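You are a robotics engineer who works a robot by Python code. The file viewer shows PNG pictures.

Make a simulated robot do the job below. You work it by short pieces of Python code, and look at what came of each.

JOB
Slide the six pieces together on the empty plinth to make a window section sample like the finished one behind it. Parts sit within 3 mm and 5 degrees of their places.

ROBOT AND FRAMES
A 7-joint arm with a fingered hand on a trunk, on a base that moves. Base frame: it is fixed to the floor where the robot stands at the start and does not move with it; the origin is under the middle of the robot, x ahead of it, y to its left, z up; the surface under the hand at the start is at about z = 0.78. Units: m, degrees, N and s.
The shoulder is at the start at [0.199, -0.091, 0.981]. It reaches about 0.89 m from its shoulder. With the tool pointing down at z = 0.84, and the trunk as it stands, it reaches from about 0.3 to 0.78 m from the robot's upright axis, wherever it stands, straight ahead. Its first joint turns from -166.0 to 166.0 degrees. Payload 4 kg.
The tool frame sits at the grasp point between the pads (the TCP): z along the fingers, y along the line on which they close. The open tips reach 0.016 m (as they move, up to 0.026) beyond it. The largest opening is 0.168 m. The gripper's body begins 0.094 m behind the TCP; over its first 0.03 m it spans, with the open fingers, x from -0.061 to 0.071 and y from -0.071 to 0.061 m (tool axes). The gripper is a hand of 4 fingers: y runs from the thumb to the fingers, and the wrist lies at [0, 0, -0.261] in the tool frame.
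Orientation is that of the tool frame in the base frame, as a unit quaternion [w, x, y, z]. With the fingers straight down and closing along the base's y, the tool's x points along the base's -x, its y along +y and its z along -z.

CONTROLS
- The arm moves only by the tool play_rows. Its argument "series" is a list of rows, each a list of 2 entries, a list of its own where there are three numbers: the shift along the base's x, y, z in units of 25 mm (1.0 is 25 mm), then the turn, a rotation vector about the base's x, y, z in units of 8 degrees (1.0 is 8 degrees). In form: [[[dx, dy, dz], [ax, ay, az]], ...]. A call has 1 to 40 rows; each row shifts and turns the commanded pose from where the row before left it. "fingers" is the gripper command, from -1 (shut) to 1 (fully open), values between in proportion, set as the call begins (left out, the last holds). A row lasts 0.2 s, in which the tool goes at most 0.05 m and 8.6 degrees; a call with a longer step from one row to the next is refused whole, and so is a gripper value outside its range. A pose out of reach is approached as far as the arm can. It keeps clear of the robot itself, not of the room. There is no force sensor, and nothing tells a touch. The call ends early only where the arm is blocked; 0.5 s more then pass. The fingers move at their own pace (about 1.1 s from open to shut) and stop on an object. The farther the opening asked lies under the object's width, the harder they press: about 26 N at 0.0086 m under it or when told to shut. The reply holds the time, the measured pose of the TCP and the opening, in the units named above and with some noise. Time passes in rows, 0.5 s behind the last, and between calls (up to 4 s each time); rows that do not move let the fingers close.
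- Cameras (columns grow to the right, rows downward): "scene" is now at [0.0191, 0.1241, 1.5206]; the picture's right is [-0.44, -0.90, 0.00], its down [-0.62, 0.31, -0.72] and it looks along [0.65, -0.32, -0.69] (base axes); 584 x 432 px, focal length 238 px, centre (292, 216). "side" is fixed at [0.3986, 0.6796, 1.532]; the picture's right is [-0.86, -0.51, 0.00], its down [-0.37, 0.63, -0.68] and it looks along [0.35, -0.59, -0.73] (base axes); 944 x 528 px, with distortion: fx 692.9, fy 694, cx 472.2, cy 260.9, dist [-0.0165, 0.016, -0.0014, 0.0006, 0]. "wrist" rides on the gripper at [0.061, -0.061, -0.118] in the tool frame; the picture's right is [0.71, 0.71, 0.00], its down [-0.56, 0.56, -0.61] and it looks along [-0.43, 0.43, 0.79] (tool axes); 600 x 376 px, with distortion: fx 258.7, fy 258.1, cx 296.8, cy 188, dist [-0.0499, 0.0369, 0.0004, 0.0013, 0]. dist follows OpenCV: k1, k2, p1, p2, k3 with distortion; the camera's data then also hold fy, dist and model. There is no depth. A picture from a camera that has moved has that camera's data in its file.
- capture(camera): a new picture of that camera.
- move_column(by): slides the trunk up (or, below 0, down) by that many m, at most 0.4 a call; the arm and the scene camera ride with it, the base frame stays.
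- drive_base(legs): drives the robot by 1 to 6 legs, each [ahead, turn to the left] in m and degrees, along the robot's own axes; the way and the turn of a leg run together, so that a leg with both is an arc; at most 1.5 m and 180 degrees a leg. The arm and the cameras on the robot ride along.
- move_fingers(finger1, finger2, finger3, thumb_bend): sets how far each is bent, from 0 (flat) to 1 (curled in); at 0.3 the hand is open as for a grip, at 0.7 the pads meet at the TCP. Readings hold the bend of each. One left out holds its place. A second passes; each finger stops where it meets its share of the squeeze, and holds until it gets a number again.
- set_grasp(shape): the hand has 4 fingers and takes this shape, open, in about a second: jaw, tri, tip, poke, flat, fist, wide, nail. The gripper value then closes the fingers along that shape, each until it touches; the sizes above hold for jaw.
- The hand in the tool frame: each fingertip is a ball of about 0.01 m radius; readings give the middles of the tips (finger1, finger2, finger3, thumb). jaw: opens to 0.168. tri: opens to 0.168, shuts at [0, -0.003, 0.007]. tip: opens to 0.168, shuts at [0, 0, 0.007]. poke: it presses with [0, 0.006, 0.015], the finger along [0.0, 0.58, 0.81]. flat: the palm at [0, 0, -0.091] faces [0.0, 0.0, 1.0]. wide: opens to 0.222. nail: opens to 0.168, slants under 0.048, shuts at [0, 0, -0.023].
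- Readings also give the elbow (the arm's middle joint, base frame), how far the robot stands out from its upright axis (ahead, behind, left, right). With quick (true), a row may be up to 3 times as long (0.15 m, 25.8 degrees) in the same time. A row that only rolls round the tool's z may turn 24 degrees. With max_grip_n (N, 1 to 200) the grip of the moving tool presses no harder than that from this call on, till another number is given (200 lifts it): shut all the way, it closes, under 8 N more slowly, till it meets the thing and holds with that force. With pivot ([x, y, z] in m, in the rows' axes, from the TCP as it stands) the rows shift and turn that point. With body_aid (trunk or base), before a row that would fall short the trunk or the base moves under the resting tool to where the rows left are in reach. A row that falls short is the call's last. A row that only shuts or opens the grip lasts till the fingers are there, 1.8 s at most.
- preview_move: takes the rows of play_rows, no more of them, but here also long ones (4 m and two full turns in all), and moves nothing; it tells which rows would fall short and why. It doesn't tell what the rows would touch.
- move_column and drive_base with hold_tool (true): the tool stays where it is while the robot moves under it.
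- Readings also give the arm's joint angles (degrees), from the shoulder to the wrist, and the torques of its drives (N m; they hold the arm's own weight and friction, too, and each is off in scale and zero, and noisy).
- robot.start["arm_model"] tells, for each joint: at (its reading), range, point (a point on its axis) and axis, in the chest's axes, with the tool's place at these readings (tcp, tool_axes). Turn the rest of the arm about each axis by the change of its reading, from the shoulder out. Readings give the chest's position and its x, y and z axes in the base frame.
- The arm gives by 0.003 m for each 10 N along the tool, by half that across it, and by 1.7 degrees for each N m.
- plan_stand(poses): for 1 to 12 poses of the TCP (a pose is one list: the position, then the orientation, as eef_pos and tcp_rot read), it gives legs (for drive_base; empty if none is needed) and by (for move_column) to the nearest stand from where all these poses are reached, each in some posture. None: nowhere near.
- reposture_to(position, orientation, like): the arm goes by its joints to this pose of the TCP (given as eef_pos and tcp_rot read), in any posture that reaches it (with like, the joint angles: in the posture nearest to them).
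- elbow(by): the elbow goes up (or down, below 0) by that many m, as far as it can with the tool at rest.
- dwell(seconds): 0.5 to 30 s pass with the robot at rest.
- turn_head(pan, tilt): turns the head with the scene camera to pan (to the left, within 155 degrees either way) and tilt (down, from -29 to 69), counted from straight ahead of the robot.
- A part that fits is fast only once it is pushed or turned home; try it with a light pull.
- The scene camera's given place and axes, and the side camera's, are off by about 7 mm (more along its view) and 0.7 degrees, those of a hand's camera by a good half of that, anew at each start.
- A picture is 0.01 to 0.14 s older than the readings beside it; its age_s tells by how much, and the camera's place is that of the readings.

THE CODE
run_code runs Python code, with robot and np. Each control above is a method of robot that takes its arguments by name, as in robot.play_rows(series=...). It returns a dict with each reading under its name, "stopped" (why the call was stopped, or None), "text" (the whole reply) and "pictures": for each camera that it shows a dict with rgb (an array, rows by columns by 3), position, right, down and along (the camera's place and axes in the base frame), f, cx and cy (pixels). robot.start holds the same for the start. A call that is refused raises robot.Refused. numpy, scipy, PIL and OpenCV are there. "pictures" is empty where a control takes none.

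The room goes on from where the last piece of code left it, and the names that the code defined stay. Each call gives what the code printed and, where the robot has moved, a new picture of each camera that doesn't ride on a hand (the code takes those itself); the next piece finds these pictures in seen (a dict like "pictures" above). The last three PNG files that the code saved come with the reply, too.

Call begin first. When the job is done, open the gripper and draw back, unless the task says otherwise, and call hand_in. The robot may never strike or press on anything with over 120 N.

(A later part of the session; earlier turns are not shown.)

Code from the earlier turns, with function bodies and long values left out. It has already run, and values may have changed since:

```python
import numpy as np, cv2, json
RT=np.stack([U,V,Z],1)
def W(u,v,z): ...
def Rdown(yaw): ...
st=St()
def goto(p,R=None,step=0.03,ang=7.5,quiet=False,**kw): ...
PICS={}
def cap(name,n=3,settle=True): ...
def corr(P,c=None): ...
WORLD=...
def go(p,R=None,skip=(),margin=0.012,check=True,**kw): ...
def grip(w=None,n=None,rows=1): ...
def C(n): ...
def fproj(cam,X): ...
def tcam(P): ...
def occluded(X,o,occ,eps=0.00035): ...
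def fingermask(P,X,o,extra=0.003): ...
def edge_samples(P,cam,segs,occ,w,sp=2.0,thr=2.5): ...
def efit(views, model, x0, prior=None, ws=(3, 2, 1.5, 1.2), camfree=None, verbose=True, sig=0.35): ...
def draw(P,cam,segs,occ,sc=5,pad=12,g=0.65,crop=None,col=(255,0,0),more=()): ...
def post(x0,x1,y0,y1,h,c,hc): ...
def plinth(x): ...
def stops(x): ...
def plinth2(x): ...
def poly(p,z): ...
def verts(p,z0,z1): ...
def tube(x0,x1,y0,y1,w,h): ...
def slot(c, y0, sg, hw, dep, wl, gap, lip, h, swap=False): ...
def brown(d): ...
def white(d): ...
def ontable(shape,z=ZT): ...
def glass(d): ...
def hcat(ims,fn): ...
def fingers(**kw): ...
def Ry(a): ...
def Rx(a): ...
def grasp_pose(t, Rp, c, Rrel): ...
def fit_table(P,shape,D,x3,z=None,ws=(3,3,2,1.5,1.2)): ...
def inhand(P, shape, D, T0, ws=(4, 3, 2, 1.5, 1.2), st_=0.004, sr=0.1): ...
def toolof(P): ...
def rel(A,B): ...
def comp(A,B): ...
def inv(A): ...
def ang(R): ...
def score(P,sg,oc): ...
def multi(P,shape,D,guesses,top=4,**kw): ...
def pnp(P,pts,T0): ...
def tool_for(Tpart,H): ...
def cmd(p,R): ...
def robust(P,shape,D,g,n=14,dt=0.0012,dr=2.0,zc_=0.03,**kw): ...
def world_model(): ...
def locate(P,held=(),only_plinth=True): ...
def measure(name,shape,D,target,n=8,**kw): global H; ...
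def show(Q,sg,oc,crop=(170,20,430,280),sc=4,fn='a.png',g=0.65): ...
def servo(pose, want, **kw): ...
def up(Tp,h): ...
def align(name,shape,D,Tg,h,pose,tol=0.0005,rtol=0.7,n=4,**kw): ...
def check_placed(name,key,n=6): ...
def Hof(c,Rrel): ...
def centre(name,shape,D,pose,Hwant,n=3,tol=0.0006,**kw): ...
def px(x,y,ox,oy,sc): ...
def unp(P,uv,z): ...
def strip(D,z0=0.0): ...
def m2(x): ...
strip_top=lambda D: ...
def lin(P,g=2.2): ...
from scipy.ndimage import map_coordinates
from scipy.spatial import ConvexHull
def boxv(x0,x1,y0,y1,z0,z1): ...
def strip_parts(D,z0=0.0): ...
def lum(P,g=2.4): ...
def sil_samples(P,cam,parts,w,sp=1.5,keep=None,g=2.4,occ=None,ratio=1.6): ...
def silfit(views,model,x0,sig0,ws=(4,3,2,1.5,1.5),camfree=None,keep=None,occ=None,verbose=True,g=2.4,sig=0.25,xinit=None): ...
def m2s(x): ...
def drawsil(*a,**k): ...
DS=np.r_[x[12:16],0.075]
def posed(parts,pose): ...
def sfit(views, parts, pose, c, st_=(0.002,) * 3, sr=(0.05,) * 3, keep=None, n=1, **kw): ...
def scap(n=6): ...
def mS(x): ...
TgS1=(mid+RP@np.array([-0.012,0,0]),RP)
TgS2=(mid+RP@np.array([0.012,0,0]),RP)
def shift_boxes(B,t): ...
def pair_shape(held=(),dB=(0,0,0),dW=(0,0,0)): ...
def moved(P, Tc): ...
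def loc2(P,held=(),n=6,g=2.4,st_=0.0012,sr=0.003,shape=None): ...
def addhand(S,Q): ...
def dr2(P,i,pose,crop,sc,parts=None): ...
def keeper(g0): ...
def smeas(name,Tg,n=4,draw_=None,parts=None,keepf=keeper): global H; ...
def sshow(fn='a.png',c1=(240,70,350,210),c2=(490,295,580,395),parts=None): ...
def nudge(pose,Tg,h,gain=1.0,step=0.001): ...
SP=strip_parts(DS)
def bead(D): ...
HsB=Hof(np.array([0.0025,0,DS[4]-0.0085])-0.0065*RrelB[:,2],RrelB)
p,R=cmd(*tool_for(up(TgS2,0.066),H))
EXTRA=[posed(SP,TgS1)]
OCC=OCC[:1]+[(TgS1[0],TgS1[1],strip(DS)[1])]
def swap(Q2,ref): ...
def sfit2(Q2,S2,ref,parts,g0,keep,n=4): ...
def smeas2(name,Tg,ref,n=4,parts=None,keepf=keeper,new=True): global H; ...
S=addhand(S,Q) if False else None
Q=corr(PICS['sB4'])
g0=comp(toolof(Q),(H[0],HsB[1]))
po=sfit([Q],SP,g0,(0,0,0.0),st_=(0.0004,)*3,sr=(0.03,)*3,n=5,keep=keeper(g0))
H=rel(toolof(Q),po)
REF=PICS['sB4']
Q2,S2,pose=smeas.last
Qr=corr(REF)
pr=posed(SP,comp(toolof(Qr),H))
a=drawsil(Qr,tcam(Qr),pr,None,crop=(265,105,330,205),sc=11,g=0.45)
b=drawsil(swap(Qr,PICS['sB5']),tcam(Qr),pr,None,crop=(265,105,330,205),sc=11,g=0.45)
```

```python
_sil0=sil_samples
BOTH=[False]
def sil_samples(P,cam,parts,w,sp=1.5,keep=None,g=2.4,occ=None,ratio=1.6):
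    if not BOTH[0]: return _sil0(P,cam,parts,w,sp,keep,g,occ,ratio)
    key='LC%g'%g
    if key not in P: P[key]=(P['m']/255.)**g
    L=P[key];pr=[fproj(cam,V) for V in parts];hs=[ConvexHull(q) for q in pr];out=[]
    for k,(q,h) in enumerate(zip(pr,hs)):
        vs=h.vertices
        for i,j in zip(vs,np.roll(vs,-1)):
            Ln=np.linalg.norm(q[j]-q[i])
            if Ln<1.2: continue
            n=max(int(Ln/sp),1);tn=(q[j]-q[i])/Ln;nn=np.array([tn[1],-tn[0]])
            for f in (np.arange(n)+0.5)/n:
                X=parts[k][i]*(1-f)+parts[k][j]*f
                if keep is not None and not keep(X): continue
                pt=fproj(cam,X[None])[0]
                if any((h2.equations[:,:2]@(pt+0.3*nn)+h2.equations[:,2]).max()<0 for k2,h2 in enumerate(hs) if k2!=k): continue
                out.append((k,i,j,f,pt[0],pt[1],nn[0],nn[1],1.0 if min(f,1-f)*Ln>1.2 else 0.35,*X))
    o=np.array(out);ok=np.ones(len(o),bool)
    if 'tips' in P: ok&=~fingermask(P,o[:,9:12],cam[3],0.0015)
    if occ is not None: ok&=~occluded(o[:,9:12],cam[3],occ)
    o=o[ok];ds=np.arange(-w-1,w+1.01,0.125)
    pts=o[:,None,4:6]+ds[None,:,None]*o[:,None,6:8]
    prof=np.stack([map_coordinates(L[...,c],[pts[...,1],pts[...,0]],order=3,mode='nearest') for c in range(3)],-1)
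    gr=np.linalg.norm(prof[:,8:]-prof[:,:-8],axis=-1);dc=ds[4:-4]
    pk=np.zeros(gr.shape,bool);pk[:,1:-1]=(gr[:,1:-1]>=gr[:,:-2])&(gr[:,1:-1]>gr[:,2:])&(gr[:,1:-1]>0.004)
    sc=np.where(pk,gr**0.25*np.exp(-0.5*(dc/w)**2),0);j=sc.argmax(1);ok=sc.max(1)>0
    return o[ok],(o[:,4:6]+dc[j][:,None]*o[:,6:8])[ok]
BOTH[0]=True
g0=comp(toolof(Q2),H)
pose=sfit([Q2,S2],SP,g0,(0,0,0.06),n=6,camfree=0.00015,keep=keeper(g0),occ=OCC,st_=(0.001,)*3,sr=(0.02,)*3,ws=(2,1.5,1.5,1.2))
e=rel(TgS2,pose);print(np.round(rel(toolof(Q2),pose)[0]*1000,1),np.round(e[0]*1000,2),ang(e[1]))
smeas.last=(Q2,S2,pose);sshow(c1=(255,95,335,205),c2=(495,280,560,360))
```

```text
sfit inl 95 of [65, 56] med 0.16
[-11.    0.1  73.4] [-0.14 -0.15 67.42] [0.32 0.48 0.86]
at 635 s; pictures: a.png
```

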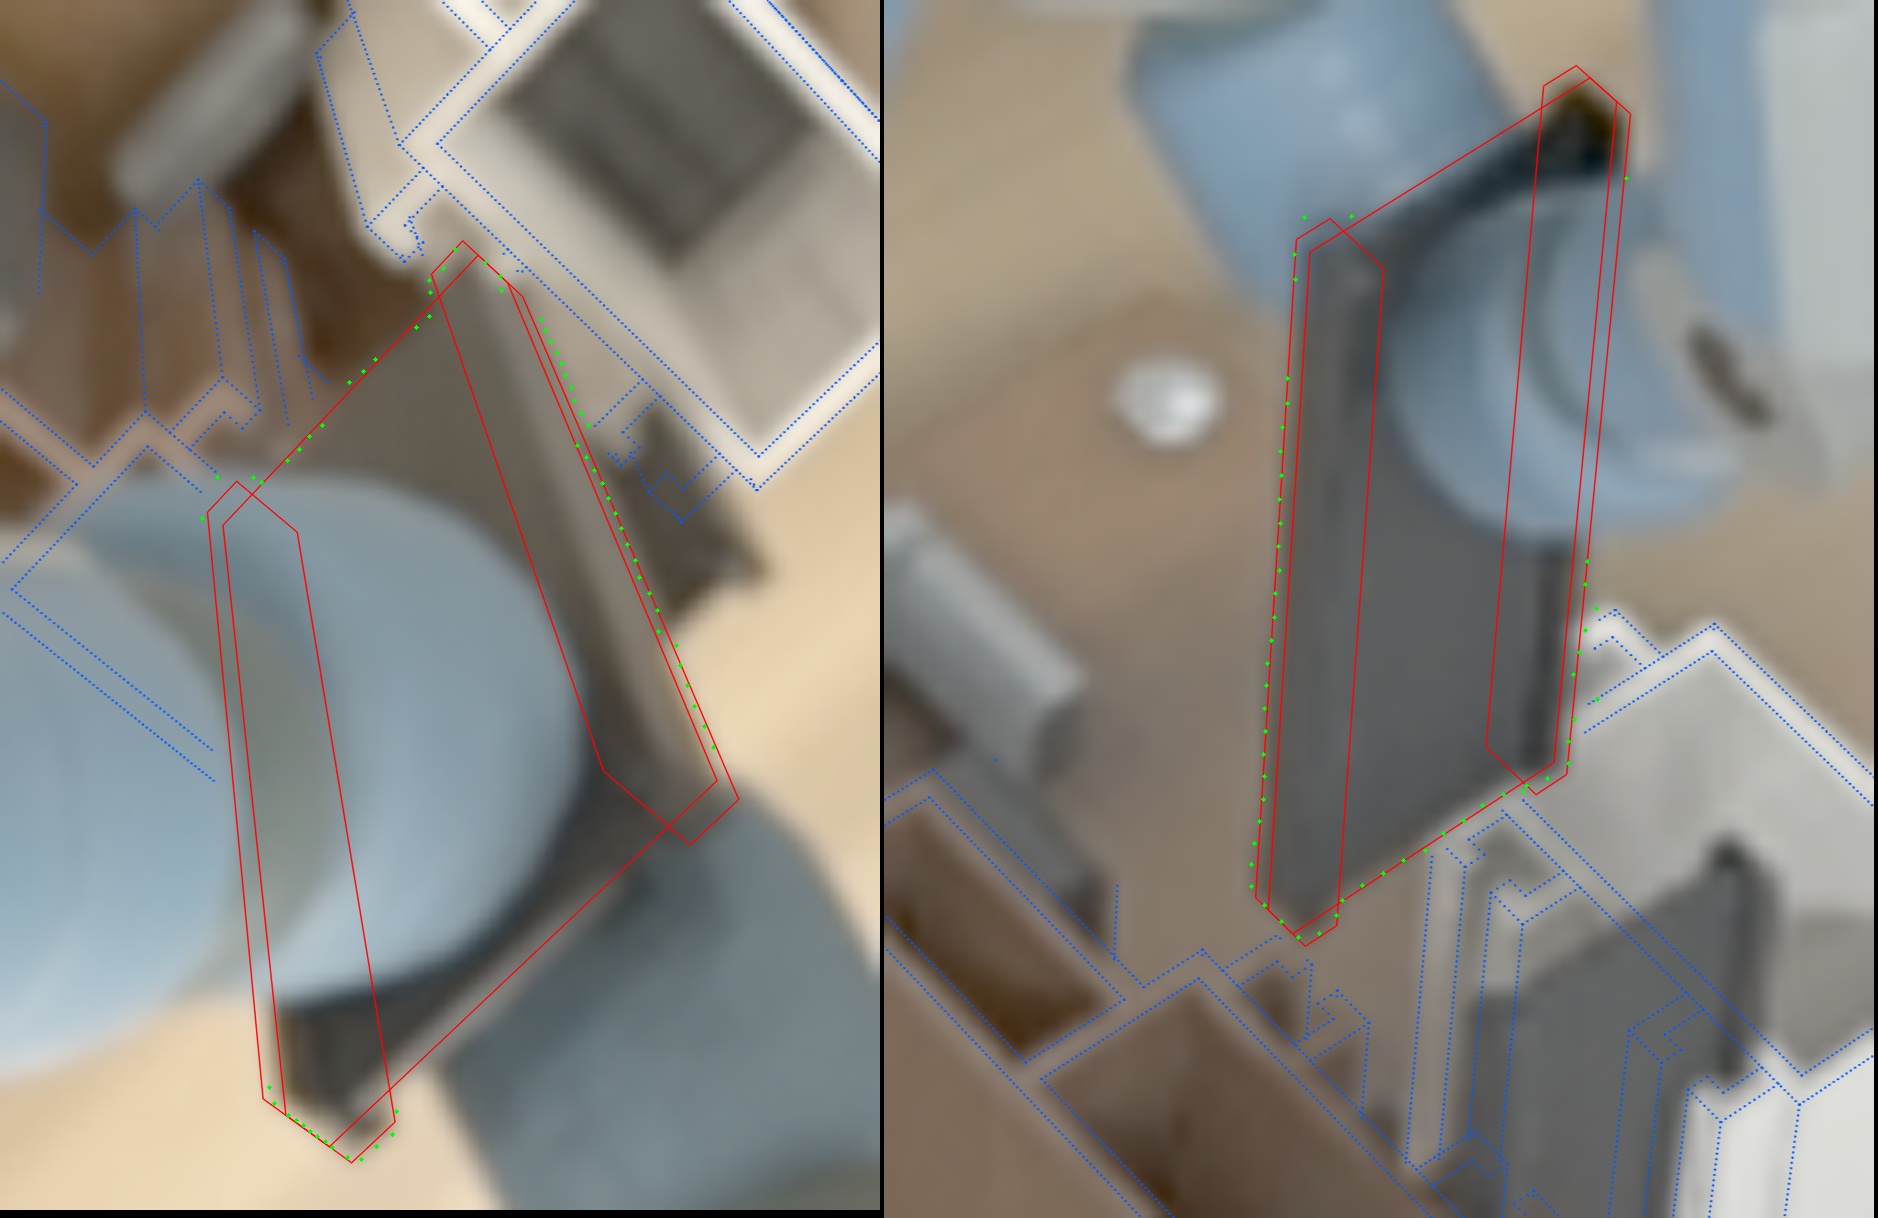

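```python
H=rel(toolof(Q2),pose)
def smeas3(name,Tg,n=5,parts=None,keepf=keeper,new=True,ref=None):
    parts=parts or SP
    if new: P=cap(name,5);S=scap(5);PICS[name+'_side']=S
    P=PICS[name];S=PICS[name+'_side']
    Q=corr(P);S=addhand(S,Q);g0=comp(toolof(Q),H)
    held=[posed(parts,g0)]+EXTRA
    Q2=loc2(Q,held,n=6);S2=loc2(S,held,n=4)
    tp=toolof(Q2);g0=comp(tp,H);S2=addhand(S2,Q2)
    print('  predicted from wrist alone',np.round(rel(Tg,g0)[0]*1000,2))
    if ref is not None:
        BOTH[0]=False;po=sfit2(Q2,S2,ref,parts,g0,keepf(g0),n);e=rel(Tg,po);print('  with ref',np.round(e[0]*1000,2),ang(e[1]))
    BOTH[0]=True
    pose=sfit([Q2,S2],parts,g0,(0,0,0.06),n=n,camfree=0.00015,keep=keepf(g0),occ=OCC,st_=(0.001,)*3,sr=(0.015,)*3,ws=(2,1.5,1.5,1.2))
    e=rel(Tg,pose);print('H',np.round(rel(tp,pose)[0]*1000,1),'| part - target mm',np.round(e[0]*1000,2),'deg',ang(e[1]))
    smeas.last=(Q2,S2,pose);return pose
servo(pose,up(TgS2,0.058),step=0.003)
pose=smeas3('sB6',TgS2,ref=REF);sshow(c1=(255,95,335,205),c2=(495,285,560,365))
```

```text
loc2 score 214.15696236021694 shift [-0.48 -0.56  0.78] [-0.11  0.01 -0.11]
loc2 score 98.09545593707796 shift [-1.69  1.15  2.11] [0.05 0.02 0.01]
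  predicted from wrist alone [ 0.1   0.26 58.4 ]
sfit inl 114 of [72, 54] med 0.13
  with ref [-0.55  0.44 58.63] [ 0.27  0.75 -0.34]
sfit inl 97 of [62, 59] med 0.14
H [-11.8   0.4  73.2] | part - target mm [-0.12  1.05 58.41] deg [ 0.73  0.1  -0.18]
at 637 s; pictures: scene, side, a.png
```

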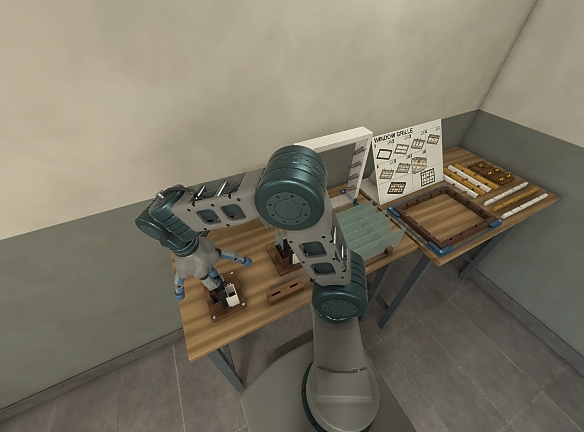

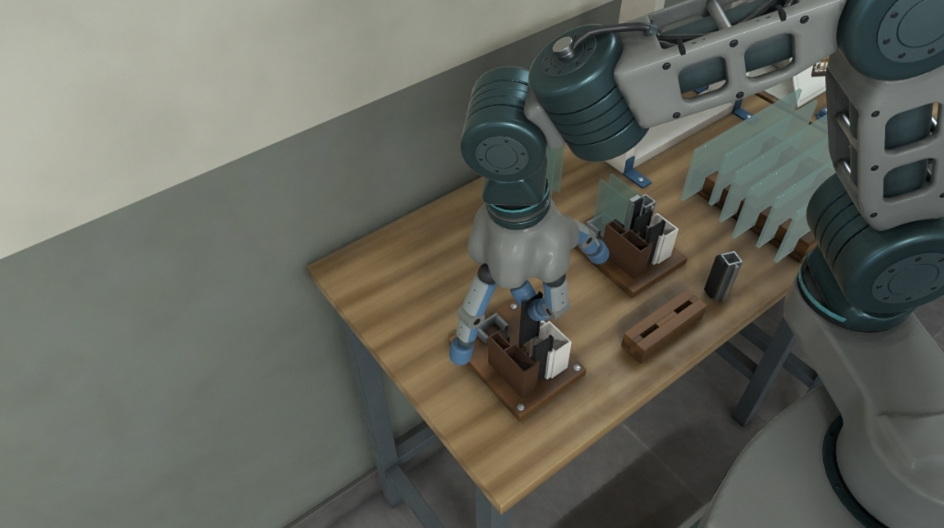

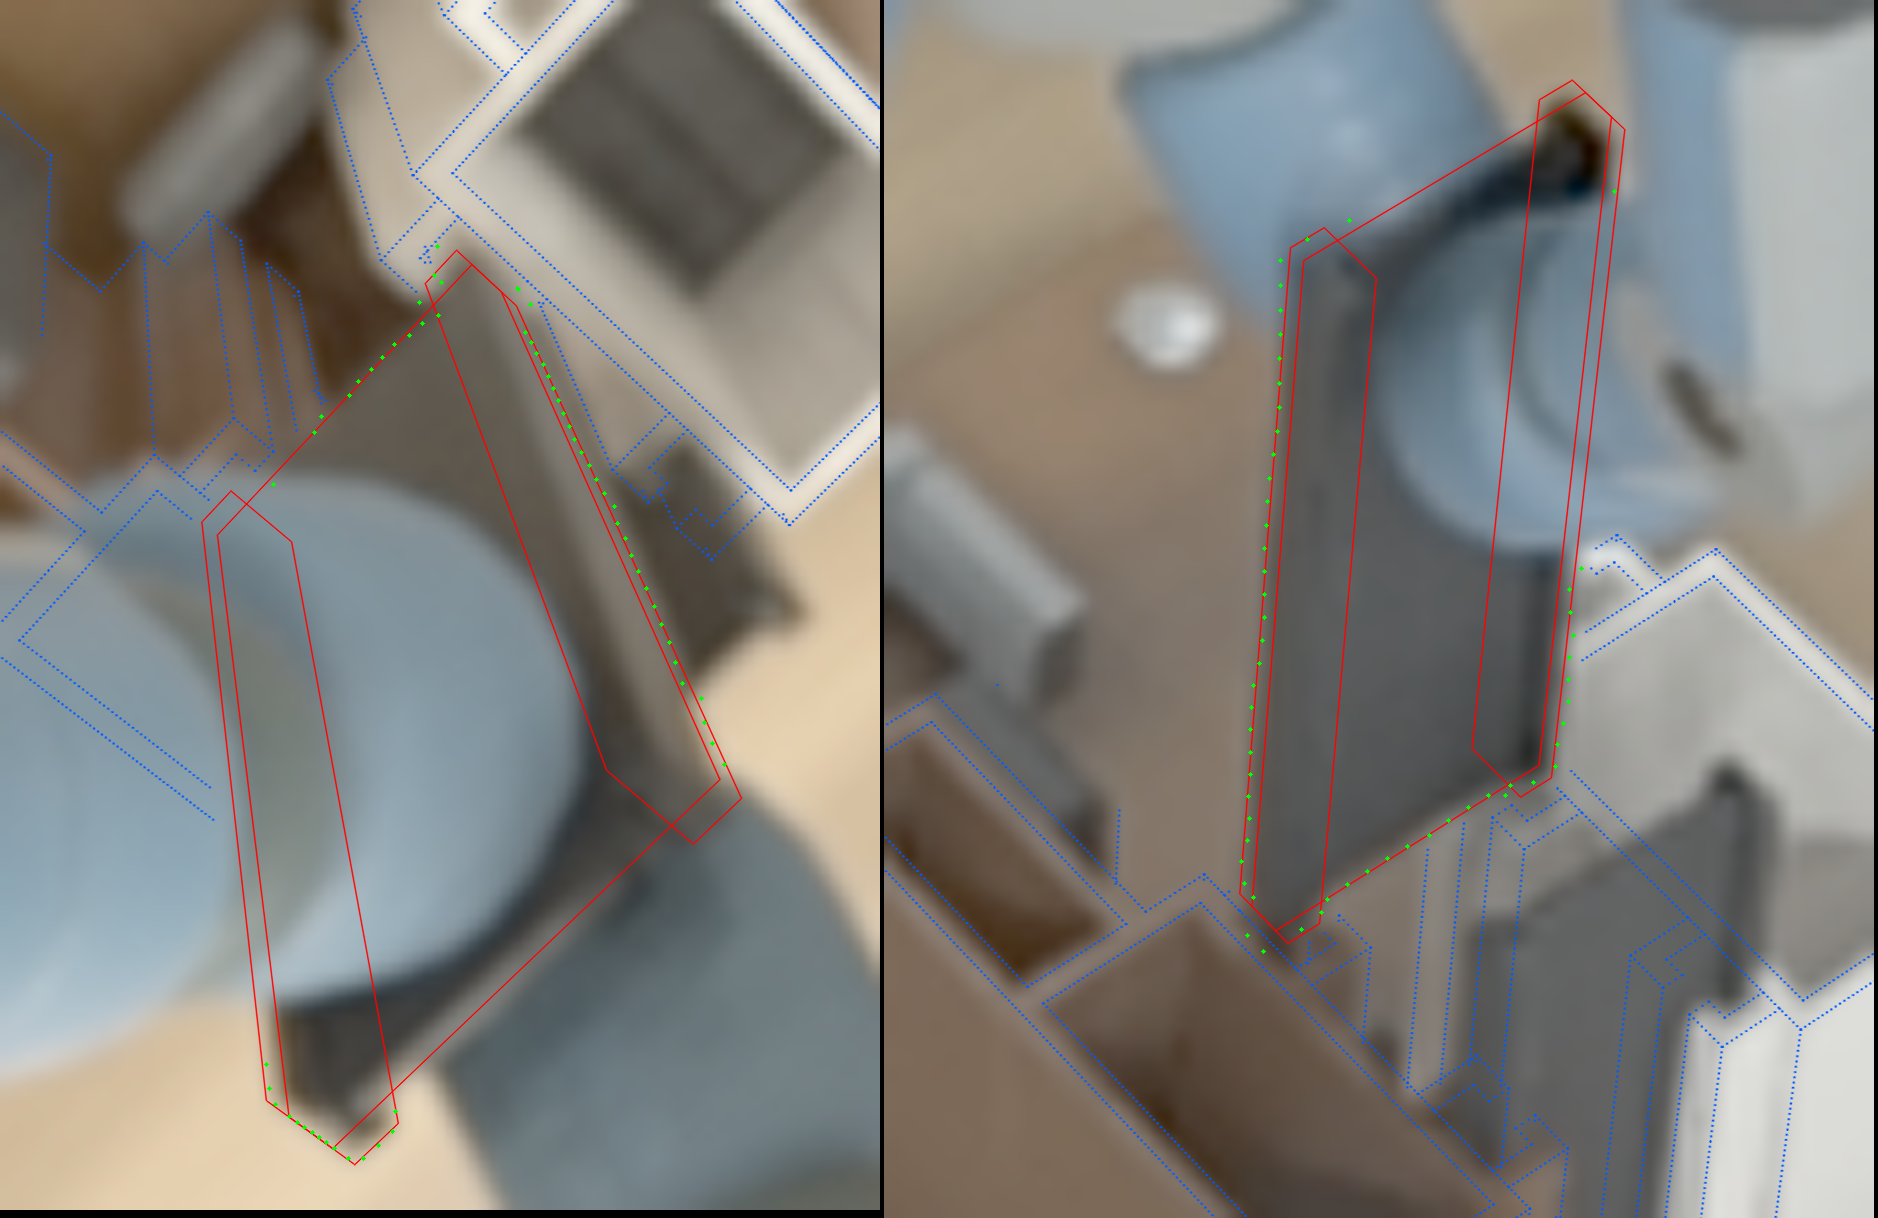

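```python
goto(st.p+RT@np.array([0.0003,-0.0006,-0.0015]),st.R,step=0.001,quiet=True)
pose=smeas3('sB7',TgS2,ref=REF);sshow(c1=(255,95,335,205),c2=(495,285,560,365))
```

```text
loc2 score 217.86624166234617 shift [ 1.71 -1.22  1.19] [-0.16 -0.03 -0.16]
loc2 score 96.1976047617415 shift [-1.81  1.28  2.36] [0.04 0.02 0.01]
  predicted from wrist alone [ 0.02  0.31 57.  ]
sfit inl 106 of [68, 49] med 0.10
  with ref [-0.8   0.42 57.14] [ 0.3   1.26 -0.67]
sfit inl 89 of [68, 51] med 0.17
H [-10.7  -0.3  75.1] | part - target mm [ 0.44 -0.24 55.36] deg [-0.86 -1.02 -0.42]
at 638 s; pictures: scene, side, a.png
```

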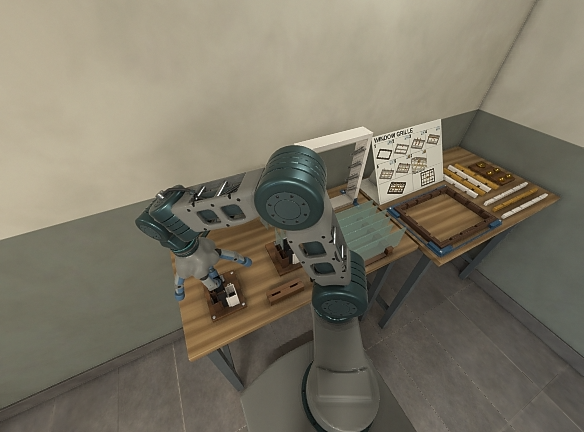

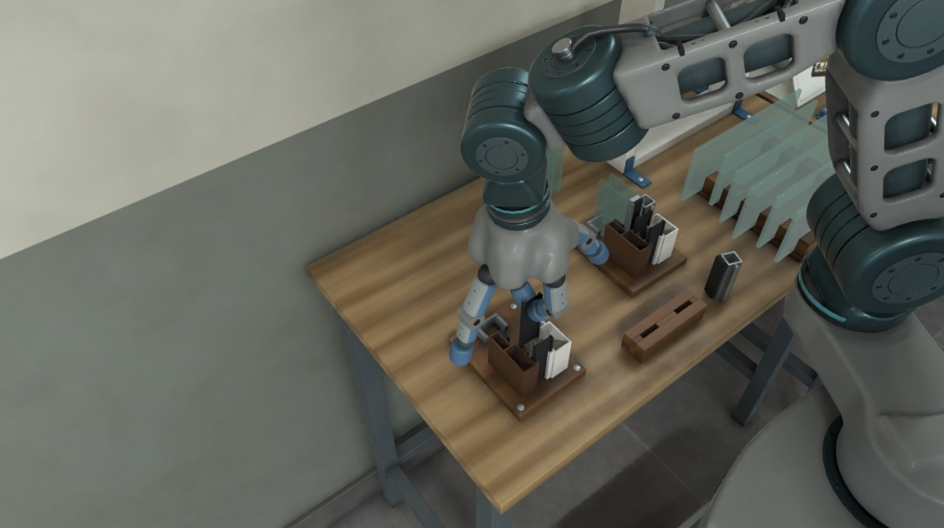

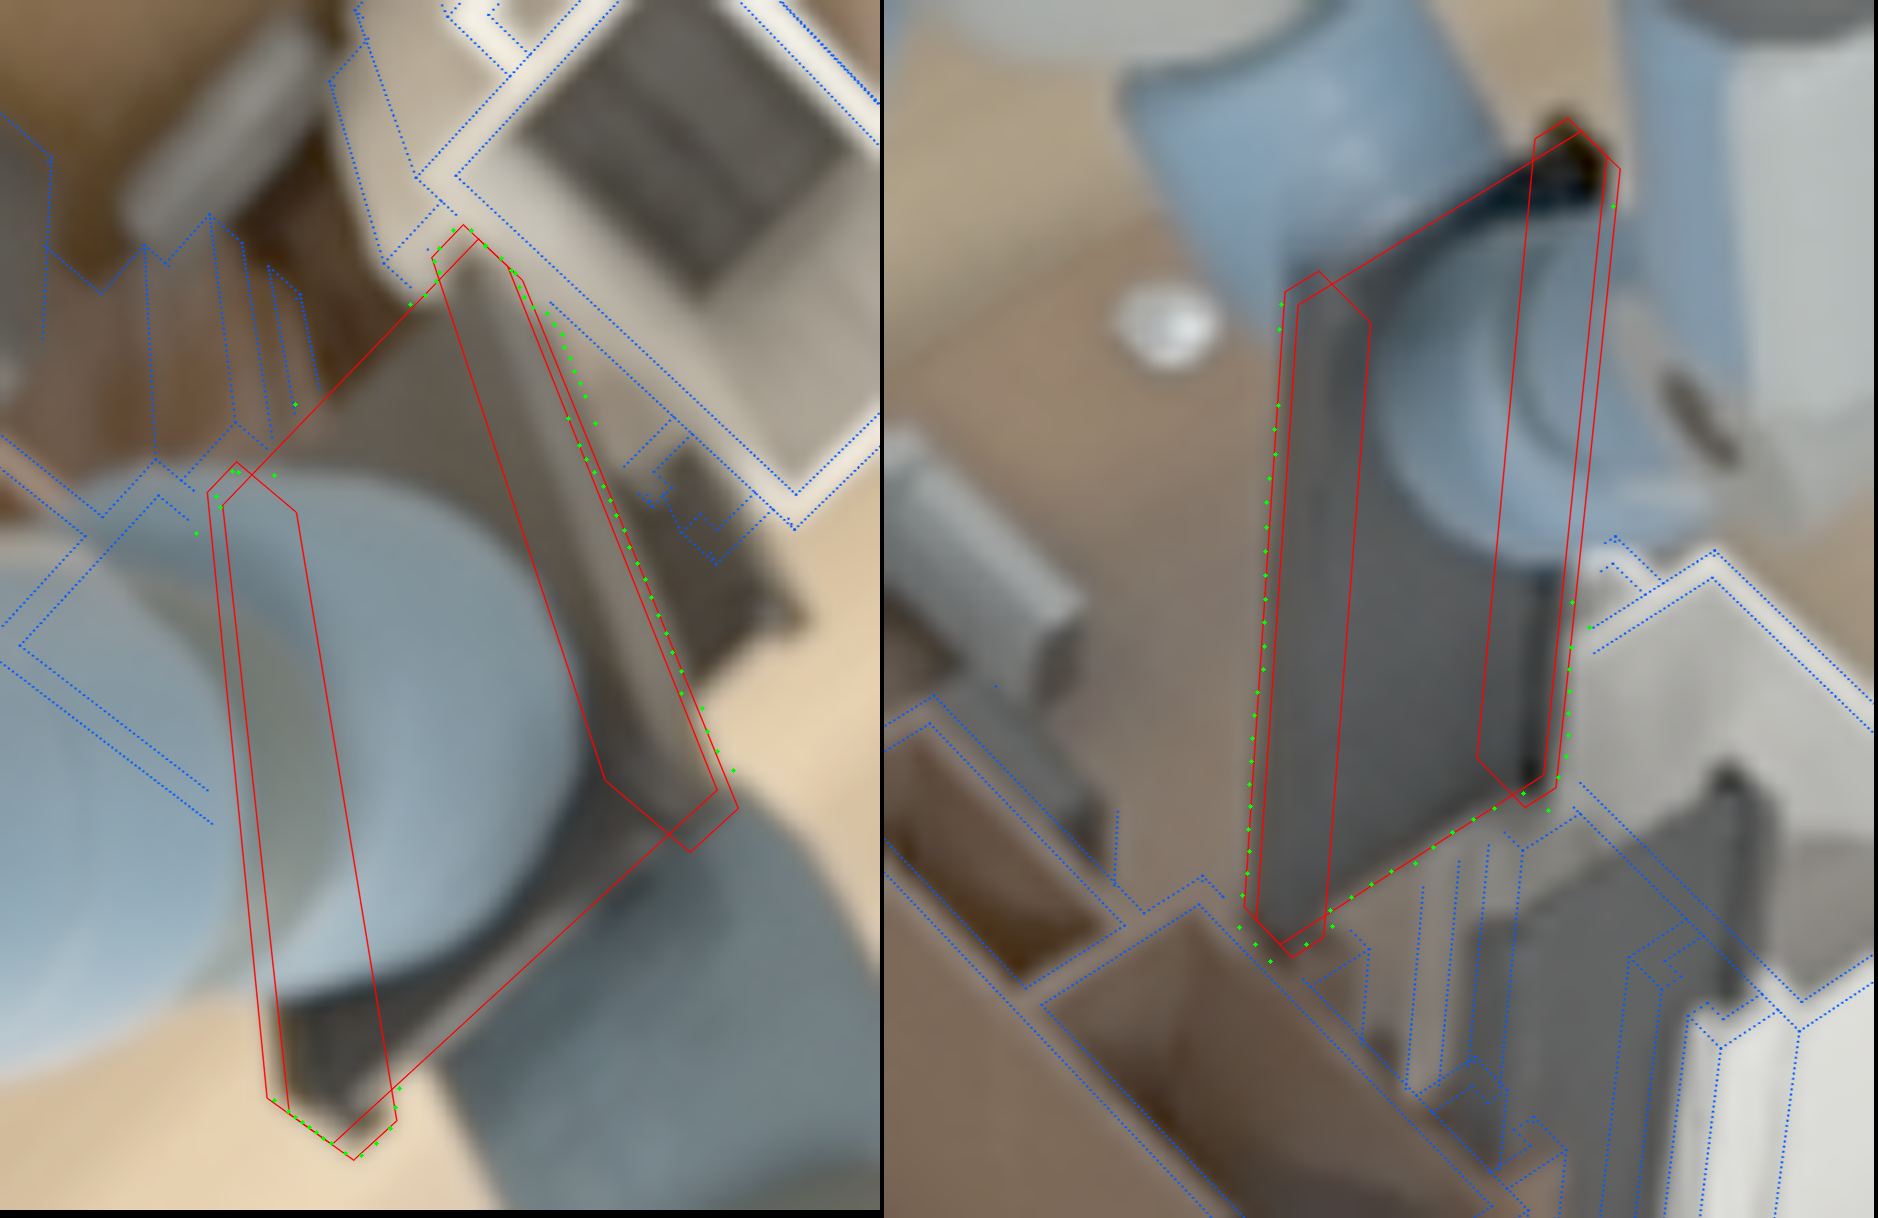

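```python
goto(st.p+RT@np.array([0.0,-0.0002,-0.005]),st.R,step=0.001)
pose=smeas3('sB8',TgS2)
Q2,S2,_=smeas.last
pr=posed(SP,comp(toolof(Q2),H))
hcat([drawsil(swap(Q2,PICS['sB7']),tcam(Q2),pr,None,crop=(255,95,335,205),sc=7.5),drawsil(Q2,tcam(Q2),pr,None,crop=(255,95,335,205),sc=7.5),drawsil(S2,tcam(S2),pr,None,crop=(495,285,560,365),sc=10.3)],'a.png')
```

```text
t 639.3 uvz [0.4656 0.4365 0.9219] err mm [-1.9  1.8  2.3] rot [-0.1  0.5  0.7] w 0.0004 stop None
loc2 score 209.52047057213457 shift [ 0.36 -0.02  1.5 ] [ 0.01 -0.   -0.32]
loc2 score 90.90419888199357 shift [-0.93  0.25  0.5 ] [ 0.05  0.01 -0.04]
  predicted from wrist alone [ 0.74 -0.7  52.55]
sfit inl 88 of [62, 50] med 0.16
H [-11.9   0.8  73.6] | part - target mm [ 0.05  0.1  52.16] deg [ 0.53  0.57 -0.45]
at 640 s; pictures: scene, side, a.png
```

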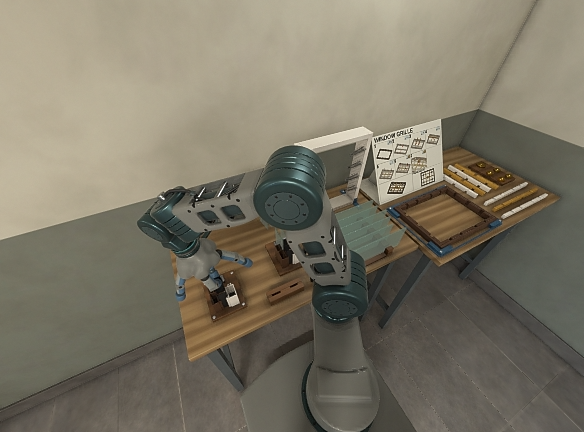

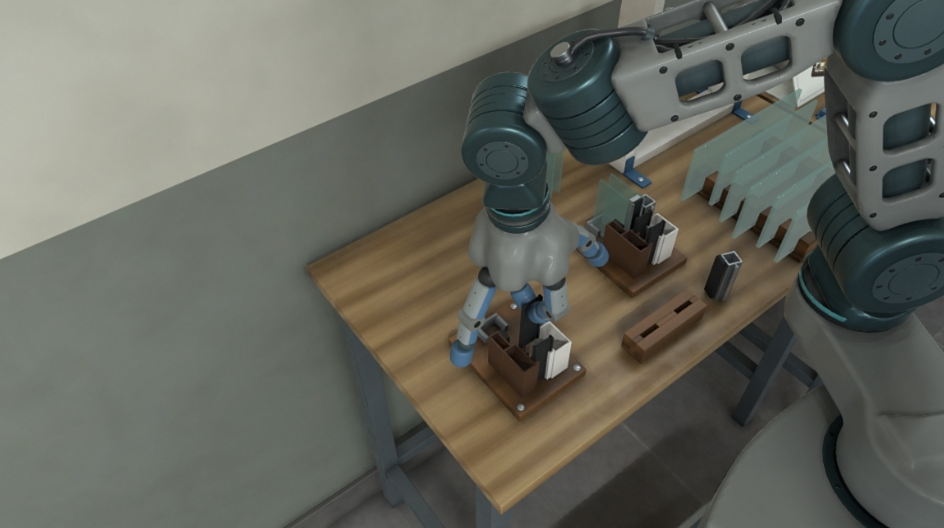

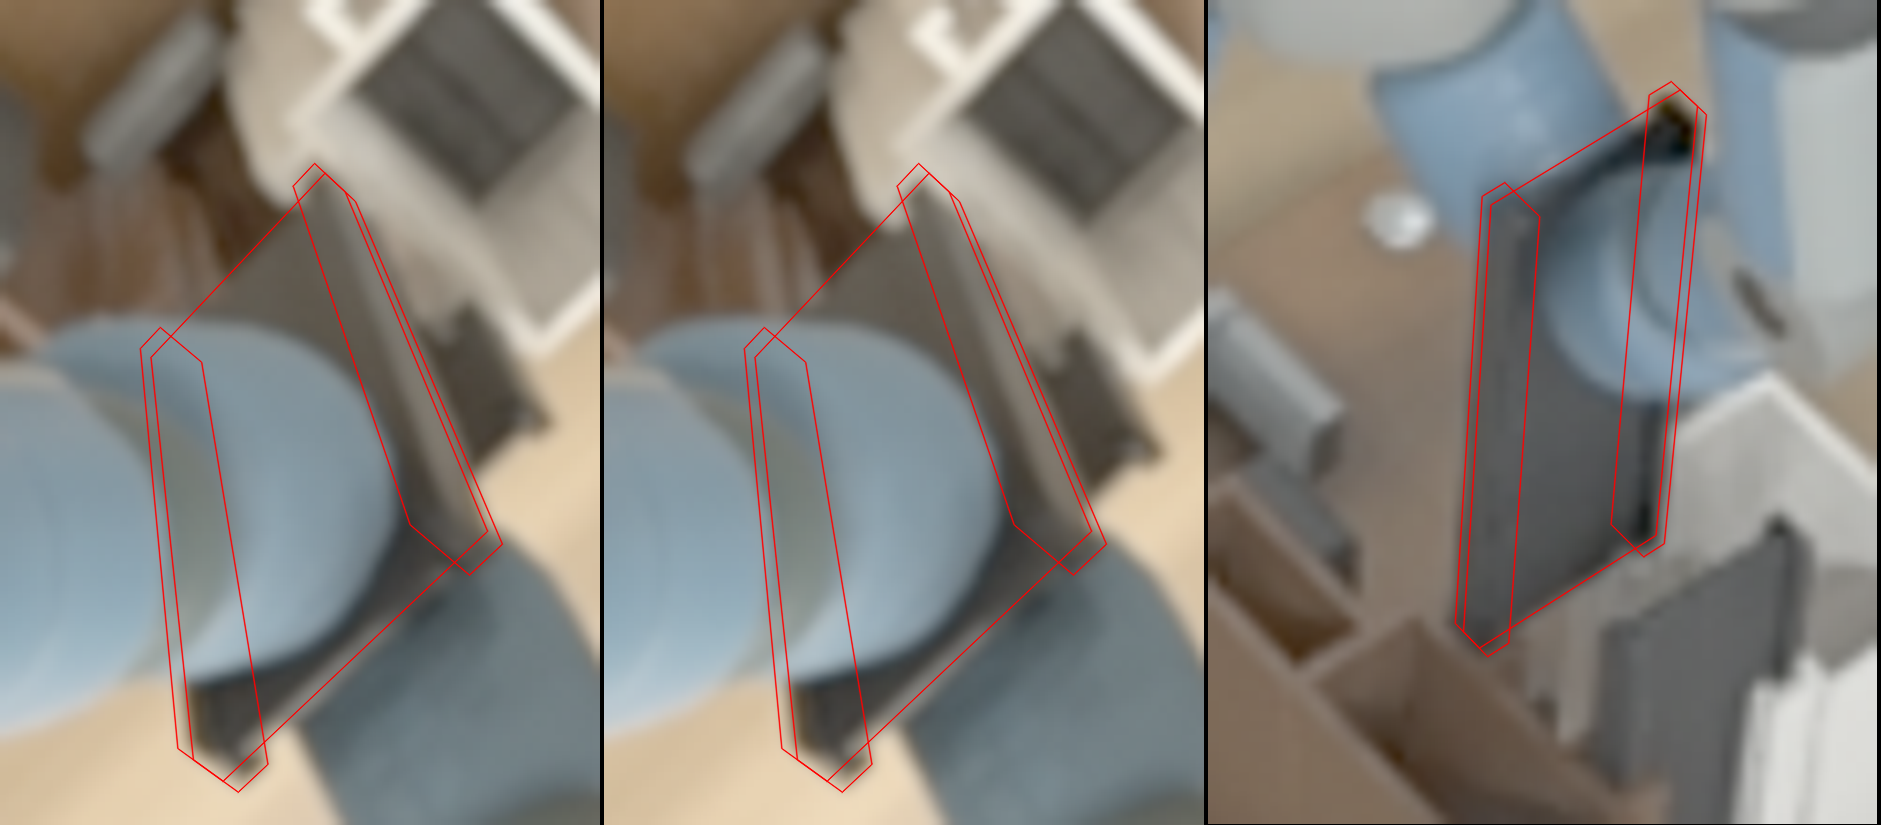

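```python
goto(st.p+np.array([0,0,-0.010]),st.R,step=0.002)
pose=smeas3('sB9',TgS2)
Q2,S2,_=smeas.last
pr=posed(SP,comp(toolof(Q2),H))
ims=[drawsil(Q2,tcam(Q2),pr,None,crop=(255,95,335,205),sc=6.5),drawsil(S2,tcam(S2),pr,None,crop=(495,295,560,375),sc=9)]
e=rel(TgS2,pose)
if e[0][2]<0.0445:
    goto(st.p+np.array([0,0,0.020-e[0][2]]),st.R,step=0.002)
    pose=smeas3('sB10',TgS2)
    Q2,S2,_=smeas.last
    pr=posed(SP,comp(toolof(Q2),H))
    hcat([drawsil(Q2,tcam(Q2),pr,None,crop=(255,95,355,235),sc=6.5),drawsil(S2,tcam(S2),pr,None,crop=(495,295,575,395),sc=9)],'b.png')
hcat(ims,'a.png')
```

```text
t 641.2 uvz [0.4655 0.435  0.9111] err mm [-2.1  0.3  1.5] rot [-0.1  0.5  0.7] w 0.0004 stop None
loc2 score 223.17336196431864 shift [-1.01 -1.68 -0.22] [-0.06 -0.09 -0.2 ]
loc2 score 76.48153551794792 shift [-0.48 -0.32 -0.44] [ 0.08 -0.01 -0.09]
  predicted from wrist alone [ 0.25 -0.45 43.04]
sfit inl 68 of [48, 38] med 0.13
H [-11.9   0.5  74.1] | part - target mm [-0.18  0.34 42.2 ] deg [ 0.34 -0.05 -0.52]
 t 644.7 uvz [0.4664 0.4361 0.8886] err mm [-1.2  1.4  1.2] rot [-0.1  0.5  0.7] w 0.0004 stop None
loc2 score 254.18630654094454 shift [ 0.59 -0.91  0.61] [-0.12  0.06 -0.19]
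loc2 score 62.406705665989975 shift [-0.76 -0.01 -0.61] [ 0.02 -0.09 -0.01]
  predicted from wrist alone [ 0.95 -0.34 20.27]
sfit inl 43 of [34, 19] med 0.12
H [-12.3   0.3  73.4] | part - target mm [ 0.8   0.91 20.03] deg [ 0.52 -0.31 -0.73]
at 645 s; pictures: scene, side, b.png, a.png
```

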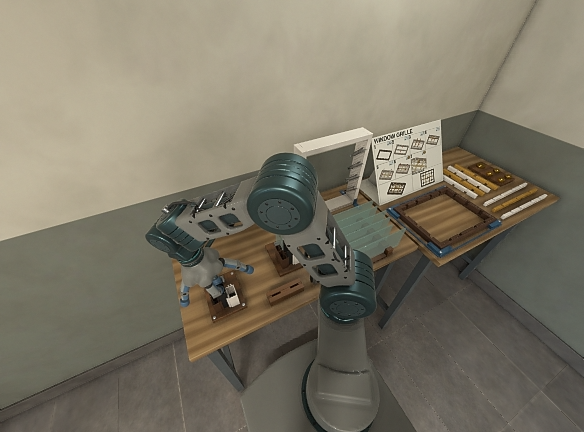

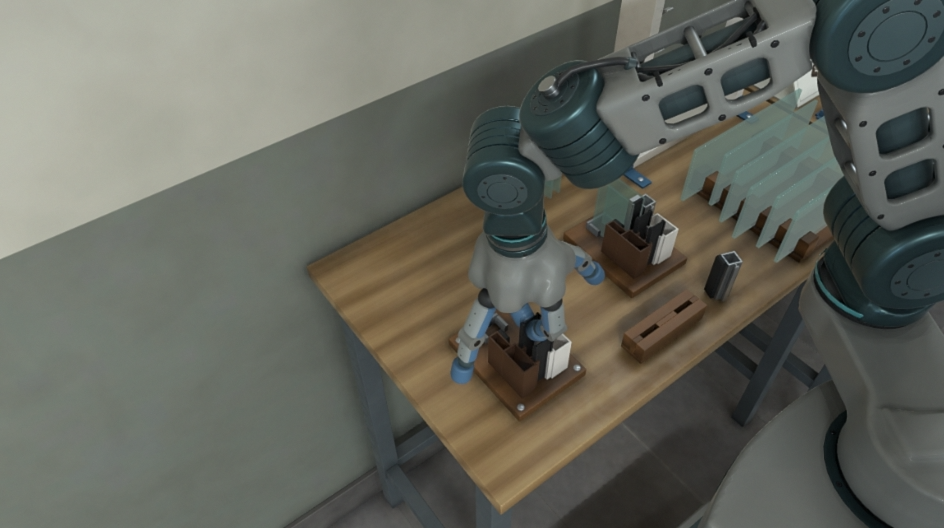

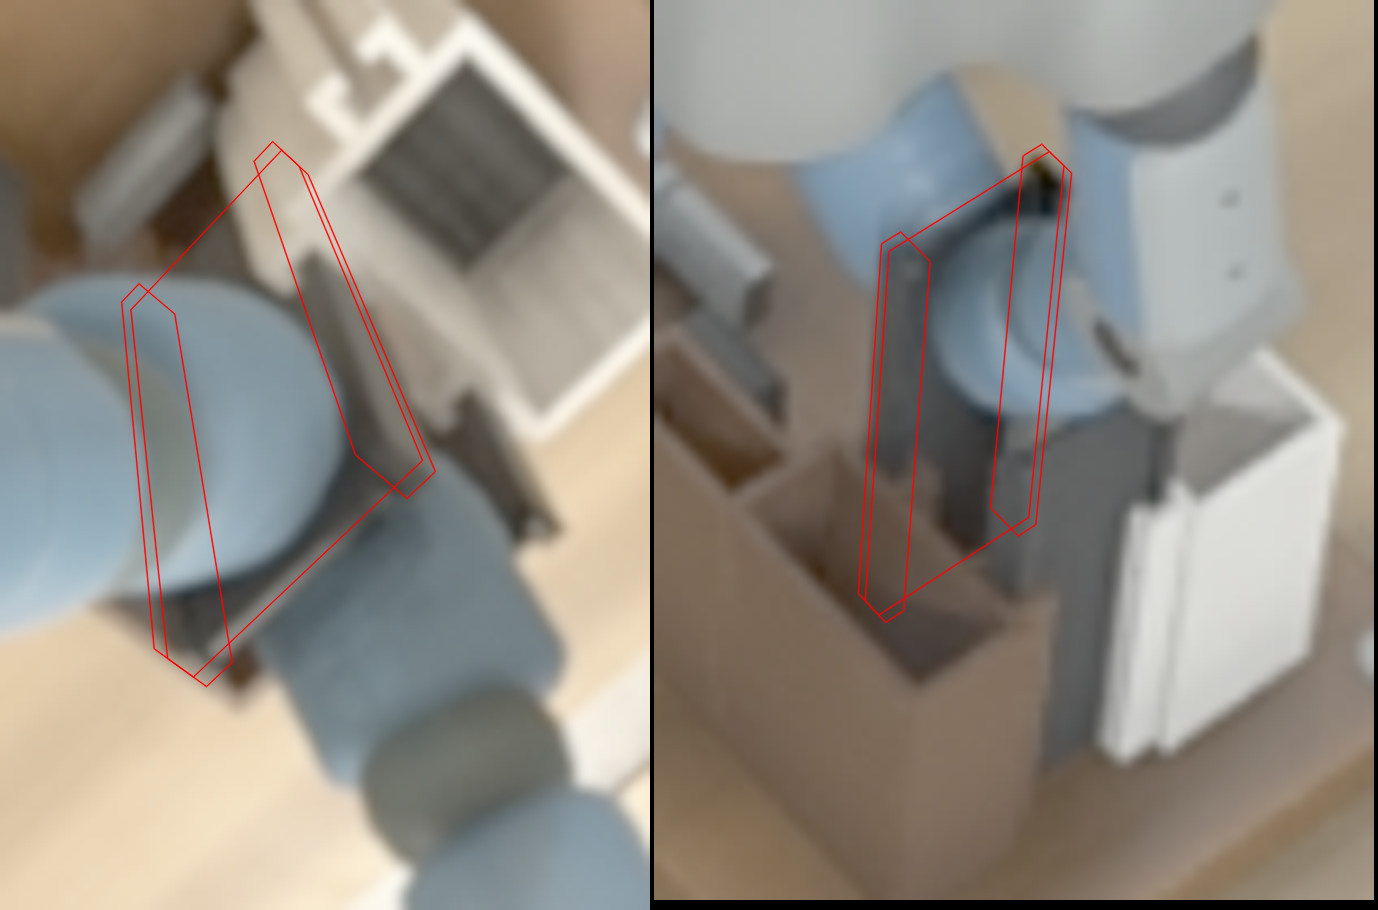

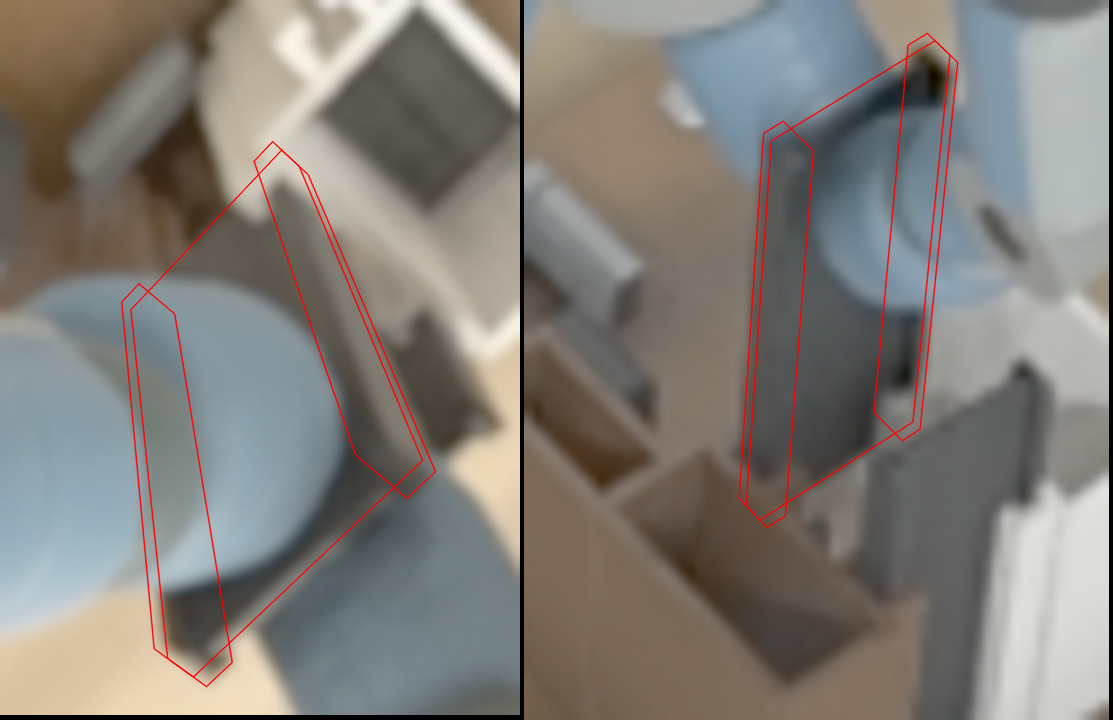

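```python
grip(0.008,12,rows=4)
goto(st.p+np.array([0,0,0.012]),st.R,step=0.004)
grip(0.05,12,rows=2)
WORLD['s2']=(TgS2[0][0],TgS2[0][1],0.003,0.0135,0,0.875)
go(W(0.47,0.45,0.93),Rdown(70),step=0.008,margin=0.005)
P=cap('sB11',5);S=scap(5);Q=corr(P);S=addhand(S,Q)
EXTRA=[posed(SP,TgS1),posed(SP,TgS2)]
Q2=loc2(Q,EXTRA);S2=loc2(S,EXTRA)
BOTH[0]=False
OCC2=OCC+[(TgS2[0],TgS2[1],strip(DS)[1])]
for Tg_,oc_ in ((TgS1,[OCC2[0],OCC2[2]]),(TgS2,OCC)):
    pose=sfit([Q2,S2],SP,Tg_,(0,0,0.06),st_=(0.0005,0.0005,0.003),sr=(0.005,0.005,0.02),n=3,occ=oc_,camfree=0.00015)
    e=rel(Tg_,pose);print(np.round(e[0]*1000,2),ang(e[1]))
pr=EXTRA[0]+EXTRA[1]
hcat([drawsil(Q2,tcam(Q2),pr,None,crop=(260,40,400,190),sc=6.5),drawsil(S2,tcam(S2),pr,None,crop=(480,305,580,405),sc=9.7)],'a.png')
```

```text
grip 0.0082 [0.04, 0.68, 0.05, 0.68] [-0.0001, 0.0134, 0.0055] [-0.0001, -0.013, 0.0071]
 t 647.9 uvz [0.4652 0.4372 0.9012] err mm [-2.3  2.5  1.8] rot [0.1 0.5 0.7] w 0.0082 stop None
grip 0.0505 [0.04, 0.58, 0.05, 0.58] [0.0, 0.0342, 0.0057] [-0.0003, -0.0351, 0.007]
 t 650.4 uvz [0.4679 0.4498 0.932 ] err mm [-2.1 -0.2  2. ] rot [0.2 0.  0.7] w 0.0505 stop None
loc2 score 265.4035181975172 shift [-0.17 -0.62  0.31] [ 0.16  0.14 -0.03]
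loc2 score 80.3609149122894 shift [-0.86  0.07  0.31] [ 0.09 -0.03 -0.1 ]
sfit inl 56 of [42, 21] med 0.10
[-0.1  -0.01  0.43] [ 0.16  0.08 -0.48]
sfit inl 27 of [26, 9] med 0.12
[ 0.9  -0.08 -2.64] [-0.01  0.29 -1.03]
at 651 s; pictures: scene, side, a.png
```

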